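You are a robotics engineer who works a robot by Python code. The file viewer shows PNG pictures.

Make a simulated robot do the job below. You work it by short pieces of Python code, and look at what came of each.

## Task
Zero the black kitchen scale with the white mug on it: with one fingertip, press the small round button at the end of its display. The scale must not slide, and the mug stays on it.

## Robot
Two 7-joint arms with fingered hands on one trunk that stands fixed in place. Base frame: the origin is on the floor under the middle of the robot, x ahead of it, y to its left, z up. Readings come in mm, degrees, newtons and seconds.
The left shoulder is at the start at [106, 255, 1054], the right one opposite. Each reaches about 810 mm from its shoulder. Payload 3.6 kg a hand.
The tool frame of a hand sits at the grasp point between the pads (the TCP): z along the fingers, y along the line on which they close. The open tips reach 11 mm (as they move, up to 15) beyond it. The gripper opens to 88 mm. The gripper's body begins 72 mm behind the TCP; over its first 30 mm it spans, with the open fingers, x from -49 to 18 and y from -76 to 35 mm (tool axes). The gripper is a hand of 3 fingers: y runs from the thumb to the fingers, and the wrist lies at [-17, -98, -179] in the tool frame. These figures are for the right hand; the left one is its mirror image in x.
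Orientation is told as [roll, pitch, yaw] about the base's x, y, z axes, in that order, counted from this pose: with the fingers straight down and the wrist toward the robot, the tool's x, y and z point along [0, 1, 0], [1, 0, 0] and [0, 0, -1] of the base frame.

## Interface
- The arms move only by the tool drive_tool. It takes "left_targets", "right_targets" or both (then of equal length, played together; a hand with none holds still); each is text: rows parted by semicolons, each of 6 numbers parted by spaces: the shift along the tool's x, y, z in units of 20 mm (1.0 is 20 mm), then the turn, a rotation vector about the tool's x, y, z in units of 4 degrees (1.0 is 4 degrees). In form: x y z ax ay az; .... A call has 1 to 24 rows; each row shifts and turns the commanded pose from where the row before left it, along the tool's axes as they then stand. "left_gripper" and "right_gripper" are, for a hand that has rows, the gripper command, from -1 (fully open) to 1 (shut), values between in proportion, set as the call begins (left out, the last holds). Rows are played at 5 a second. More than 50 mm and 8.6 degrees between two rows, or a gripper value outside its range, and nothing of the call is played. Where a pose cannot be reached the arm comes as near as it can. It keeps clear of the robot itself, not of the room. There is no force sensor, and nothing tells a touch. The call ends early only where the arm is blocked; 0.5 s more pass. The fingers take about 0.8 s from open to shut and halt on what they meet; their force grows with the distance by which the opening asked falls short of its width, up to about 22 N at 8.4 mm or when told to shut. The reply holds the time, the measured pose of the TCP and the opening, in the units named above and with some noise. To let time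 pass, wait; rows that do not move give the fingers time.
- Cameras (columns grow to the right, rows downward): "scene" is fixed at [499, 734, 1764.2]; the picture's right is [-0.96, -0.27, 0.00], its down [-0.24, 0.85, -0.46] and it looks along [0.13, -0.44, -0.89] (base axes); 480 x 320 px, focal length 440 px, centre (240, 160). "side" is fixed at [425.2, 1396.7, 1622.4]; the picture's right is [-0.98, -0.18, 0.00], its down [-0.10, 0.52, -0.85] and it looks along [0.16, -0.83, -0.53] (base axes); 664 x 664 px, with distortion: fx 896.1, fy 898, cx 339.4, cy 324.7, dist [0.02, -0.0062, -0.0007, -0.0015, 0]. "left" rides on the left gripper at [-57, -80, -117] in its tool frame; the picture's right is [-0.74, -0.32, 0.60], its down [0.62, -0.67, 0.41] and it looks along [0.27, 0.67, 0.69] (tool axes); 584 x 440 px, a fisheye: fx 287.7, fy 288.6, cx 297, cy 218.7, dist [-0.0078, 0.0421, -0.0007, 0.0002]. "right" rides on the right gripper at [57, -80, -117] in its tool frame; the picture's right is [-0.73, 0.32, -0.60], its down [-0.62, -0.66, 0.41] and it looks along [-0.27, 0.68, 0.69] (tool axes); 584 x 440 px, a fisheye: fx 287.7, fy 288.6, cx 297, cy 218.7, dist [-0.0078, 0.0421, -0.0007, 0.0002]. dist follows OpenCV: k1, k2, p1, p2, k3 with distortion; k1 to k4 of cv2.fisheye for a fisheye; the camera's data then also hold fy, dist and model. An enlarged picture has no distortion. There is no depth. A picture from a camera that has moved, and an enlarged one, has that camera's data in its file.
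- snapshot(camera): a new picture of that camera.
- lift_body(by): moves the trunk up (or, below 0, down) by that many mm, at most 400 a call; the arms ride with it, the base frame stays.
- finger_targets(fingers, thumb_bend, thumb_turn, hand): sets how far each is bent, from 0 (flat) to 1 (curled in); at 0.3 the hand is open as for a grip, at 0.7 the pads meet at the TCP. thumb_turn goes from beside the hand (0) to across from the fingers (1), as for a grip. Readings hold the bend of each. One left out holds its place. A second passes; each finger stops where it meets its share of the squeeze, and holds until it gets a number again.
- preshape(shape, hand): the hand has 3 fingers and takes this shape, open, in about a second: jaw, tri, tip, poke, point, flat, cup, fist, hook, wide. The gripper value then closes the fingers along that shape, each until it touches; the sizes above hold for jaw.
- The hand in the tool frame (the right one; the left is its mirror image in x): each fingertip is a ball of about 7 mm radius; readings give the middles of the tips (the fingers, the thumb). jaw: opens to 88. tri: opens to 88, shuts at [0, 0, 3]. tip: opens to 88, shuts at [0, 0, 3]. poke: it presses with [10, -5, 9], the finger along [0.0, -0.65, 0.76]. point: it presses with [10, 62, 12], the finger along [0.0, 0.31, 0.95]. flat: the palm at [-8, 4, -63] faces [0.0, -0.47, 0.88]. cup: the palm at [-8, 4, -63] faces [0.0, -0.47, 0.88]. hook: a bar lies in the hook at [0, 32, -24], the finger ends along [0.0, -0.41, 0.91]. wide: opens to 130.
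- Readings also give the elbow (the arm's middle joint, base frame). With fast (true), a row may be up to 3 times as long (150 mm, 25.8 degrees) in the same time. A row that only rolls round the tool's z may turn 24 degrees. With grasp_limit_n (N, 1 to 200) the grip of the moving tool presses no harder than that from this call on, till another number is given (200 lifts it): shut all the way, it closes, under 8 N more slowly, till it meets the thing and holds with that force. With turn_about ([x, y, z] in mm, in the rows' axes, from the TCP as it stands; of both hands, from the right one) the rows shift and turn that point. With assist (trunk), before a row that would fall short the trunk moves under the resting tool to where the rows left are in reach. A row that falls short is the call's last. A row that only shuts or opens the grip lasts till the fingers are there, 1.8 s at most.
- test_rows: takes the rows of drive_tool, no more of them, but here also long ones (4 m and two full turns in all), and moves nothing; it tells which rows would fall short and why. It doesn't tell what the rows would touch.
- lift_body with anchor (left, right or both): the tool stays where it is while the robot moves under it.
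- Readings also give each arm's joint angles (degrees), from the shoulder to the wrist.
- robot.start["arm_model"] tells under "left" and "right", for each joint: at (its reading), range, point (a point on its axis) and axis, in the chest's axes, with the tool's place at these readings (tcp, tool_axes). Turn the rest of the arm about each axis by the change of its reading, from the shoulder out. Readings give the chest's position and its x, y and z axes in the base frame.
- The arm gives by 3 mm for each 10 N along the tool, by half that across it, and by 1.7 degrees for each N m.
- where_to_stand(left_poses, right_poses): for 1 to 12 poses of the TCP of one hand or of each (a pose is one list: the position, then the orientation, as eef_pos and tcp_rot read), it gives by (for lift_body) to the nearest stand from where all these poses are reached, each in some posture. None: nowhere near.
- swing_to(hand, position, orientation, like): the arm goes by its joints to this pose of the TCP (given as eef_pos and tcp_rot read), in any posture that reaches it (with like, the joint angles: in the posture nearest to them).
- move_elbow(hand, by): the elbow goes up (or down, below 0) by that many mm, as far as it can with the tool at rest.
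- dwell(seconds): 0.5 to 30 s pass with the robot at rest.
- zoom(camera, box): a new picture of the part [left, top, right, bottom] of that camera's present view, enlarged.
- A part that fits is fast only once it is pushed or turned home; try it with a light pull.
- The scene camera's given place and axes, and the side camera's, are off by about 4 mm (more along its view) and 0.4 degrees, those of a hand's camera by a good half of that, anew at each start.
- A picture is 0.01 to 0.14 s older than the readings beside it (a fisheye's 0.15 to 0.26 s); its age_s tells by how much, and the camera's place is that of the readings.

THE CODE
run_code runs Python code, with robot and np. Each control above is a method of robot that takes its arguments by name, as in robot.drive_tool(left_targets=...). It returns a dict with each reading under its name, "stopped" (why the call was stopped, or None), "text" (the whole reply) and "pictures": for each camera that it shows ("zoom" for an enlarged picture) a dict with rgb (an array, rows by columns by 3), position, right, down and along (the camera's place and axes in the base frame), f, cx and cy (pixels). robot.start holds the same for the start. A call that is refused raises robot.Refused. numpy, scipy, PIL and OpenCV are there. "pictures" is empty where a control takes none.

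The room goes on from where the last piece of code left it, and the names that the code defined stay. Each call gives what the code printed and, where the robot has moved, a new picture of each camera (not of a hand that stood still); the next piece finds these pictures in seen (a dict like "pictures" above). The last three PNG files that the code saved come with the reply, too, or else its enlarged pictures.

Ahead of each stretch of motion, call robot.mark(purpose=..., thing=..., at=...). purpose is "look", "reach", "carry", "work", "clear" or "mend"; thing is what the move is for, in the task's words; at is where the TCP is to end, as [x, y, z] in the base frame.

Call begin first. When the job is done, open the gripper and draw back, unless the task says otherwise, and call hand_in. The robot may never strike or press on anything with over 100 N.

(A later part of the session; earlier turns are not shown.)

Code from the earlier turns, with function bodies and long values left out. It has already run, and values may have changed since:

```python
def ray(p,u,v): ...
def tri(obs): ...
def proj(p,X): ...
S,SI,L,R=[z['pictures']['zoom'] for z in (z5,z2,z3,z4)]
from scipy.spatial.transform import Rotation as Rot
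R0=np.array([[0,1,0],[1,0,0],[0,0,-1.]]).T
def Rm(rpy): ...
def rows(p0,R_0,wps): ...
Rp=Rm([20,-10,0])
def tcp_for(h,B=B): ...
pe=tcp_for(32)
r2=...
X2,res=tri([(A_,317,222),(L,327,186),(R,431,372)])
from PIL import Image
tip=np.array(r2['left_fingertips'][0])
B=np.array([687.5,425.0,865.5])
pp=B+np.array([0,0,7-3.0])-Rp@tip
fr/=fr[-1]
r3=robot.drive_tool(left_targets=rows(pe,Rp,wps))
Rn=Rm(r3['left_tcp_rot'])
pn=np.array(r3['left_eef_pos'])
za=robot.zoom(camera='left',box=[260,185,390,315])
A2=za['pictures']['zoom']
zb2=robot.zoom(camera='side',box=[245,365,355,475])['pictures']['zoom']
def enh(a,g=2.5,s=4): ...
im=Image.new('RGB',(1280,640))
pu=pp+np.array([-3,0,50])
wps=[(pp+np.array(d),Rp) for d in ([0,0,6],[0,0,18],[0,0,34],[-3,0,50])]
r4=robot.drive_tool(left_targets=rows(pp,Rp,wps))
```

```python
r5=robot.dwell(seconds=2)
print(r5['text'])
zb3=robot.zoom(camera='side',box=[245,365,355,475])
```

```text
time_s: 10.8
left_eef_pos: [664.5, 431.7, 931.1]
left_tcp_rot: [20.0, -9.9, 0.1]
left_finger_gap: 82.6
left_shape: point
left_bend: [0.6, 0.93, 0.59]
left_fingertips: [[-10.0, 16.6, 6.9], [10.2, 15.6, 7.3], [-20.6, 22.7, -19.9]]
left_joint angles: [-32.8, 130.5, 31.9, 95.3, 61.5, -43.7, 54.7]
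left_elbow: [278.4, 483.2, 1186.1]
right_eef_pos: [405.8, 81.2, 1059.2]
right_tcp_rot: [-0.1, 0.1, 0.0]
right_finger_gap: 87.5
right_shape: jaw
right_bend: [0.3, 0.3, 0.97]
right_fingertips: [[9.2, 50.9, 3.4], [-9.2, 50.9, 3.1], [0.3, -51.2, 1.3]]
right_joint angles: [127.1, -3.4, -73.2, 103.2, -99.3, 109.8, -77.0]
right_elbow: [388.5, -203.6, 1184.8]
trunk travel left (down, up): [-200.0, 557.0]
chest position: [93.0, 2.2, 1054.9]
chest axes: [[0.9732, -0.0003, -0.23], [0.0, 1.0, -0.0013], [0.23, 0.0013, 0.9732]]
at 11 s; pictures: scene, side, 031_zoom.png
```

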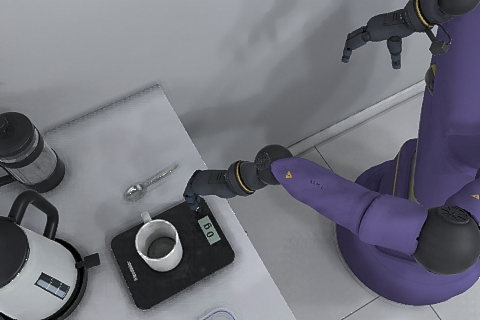

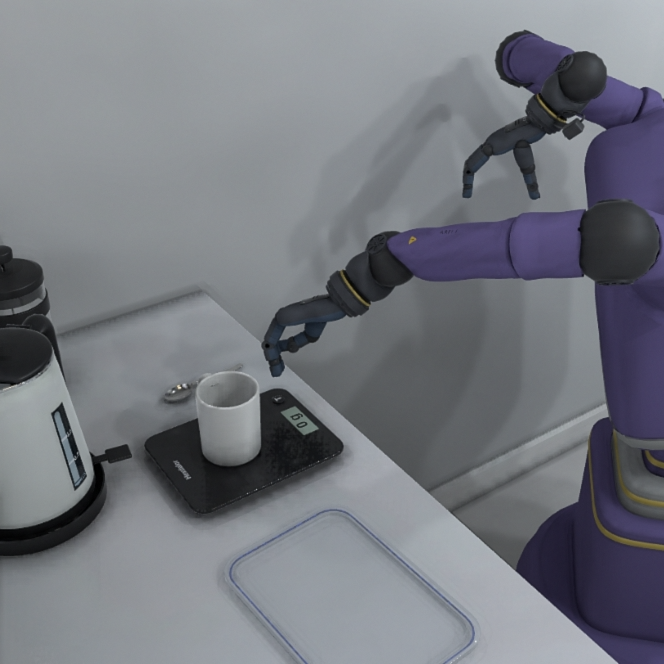

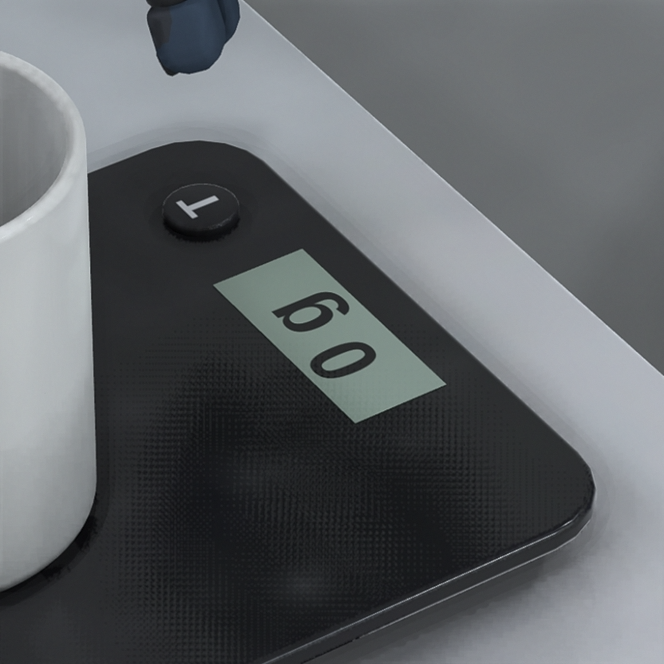

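```python
pf=np.array([530,432,1040.]);c=pu+np.array([-30,0,80])
N=8;wps=[];rv=Rot.from_matrix(Rp.T@R0).as_rotvec()
for i in range(1,N+1):
    t=i/N;s=t*t*(3-2*t)
    wps.append(((1-s)**2*pu+2*s*(1-s)*c+s*s*pf,Rp@Rot.from_rotvec(rv*s).as_matrix()))
rw=rows(pu,Rp,wps)
t=robot.test_rows(left_targets=rw);print(t['text'])
if 'every row is in reach' in t['text']:
    robot.mark(purpose='clear',thing='black kitchen scale',at=[float(x) for x in pf])
    r6=robot.drive_tool(left_targets=rw,left_gripper=-1)
    print(r6['text'])
    zb3=robot.zoom(camera='side',box=[245,365,355,475])
    zc=robot.zoom(camera='scene',box=[175,190,235,250])
```

```text
every row is in reach
left fingertips at the last pose, as now bent (base frame): [[545.0, 421.0, 1035.0], [545.0, 441.0, 1036.0], [551.0, 411.0, 1062.0]]
time_s: 12.9
left_eef_pos: [528.9, 431.6, 1042.8]
left_tcp_rot: [-0.1, 0.1, 0.1]
left_finger_gap: 82.6
left_shape: point
left_bend: [0.6, 0.93, 0.59]
left_fingertips: [[-10.0, 16.6, 6.9], [10.2, 15.6, 7.3], [-20.6, 22.7, -19.9]]
left_joint angles: [-1.8, 109.6, 32.6, 105.4, 96.4, -66.9, 27.6]
left_elbow: [160.5, 544.2, 1162.2]
right_eef_pos: [405.8, 81.2, 1059.1]
right_tcp_rot: [-0.1, 0.2, 0.0]
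right_finger_gap: 87.5
right_shape: jaw
right_bend: [0.3, 0.3, 0.97]
right_fingertips: [[9.2, 50.9, 3.4], [-9.2, 50.9, 3.1], [0.3, -51.2, 1.3]]
right_joint angles: [127.0, -3.3, -73.3, 103.2, -99.4, 109.7, -77.1]
right_elbow: [383.7, -208.9, 1186.8]
left joints allow a turn about the tool's z of: [120.0, -130.0]
trunk travel left (down, up): [-200.0, 557.0]
chest position: [92.5, 2.4, 1055.0]
chest axes: [[0.9733, -0.0004, -0.2295], [0.0, 1.0, -0.0015], [0.2295, 0.0015, 0.9733]]
at 13 s; pictures: scene, left, side, 035_zoom.png, 036_zoom.png
```

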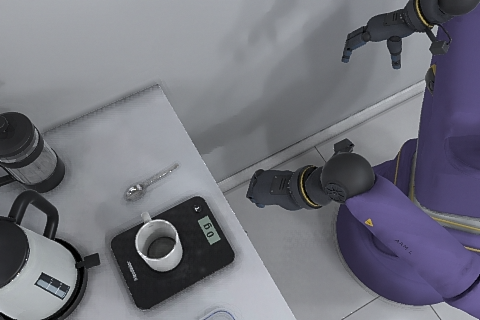

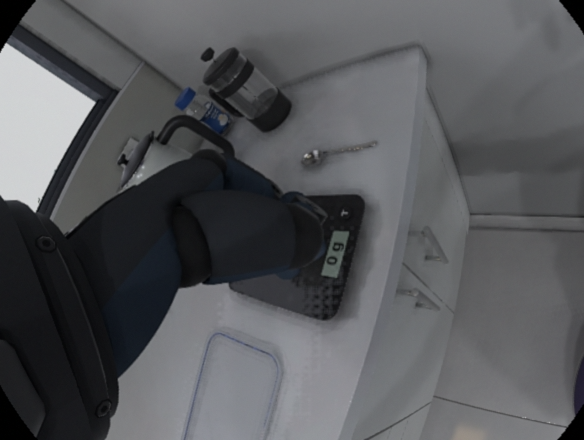

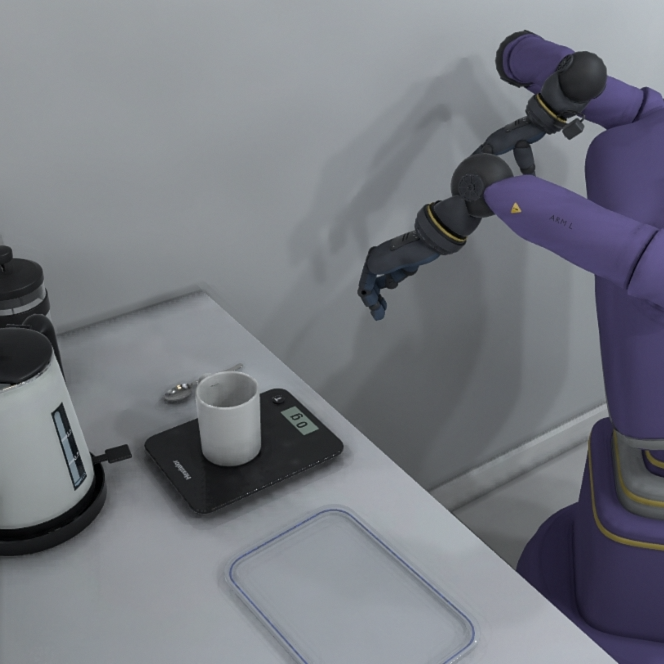

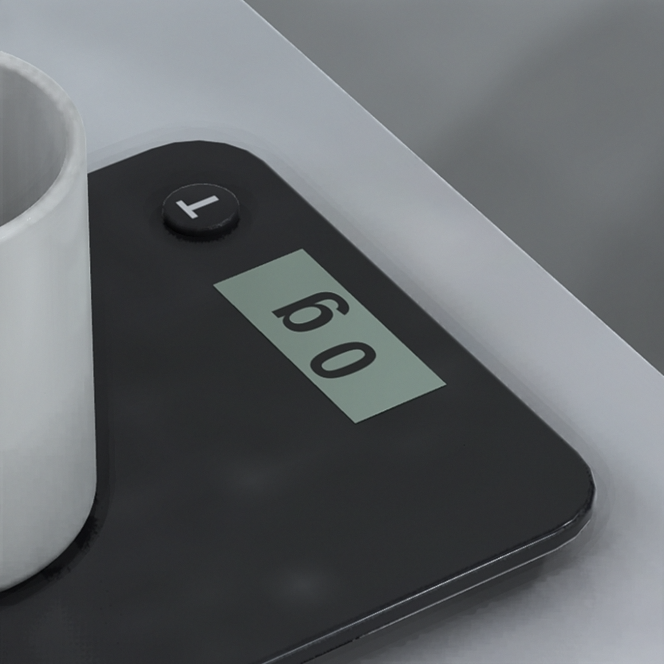

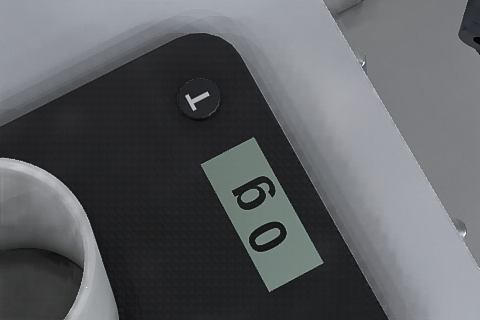

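Request:
hand_in()

```text
Handed in.
```

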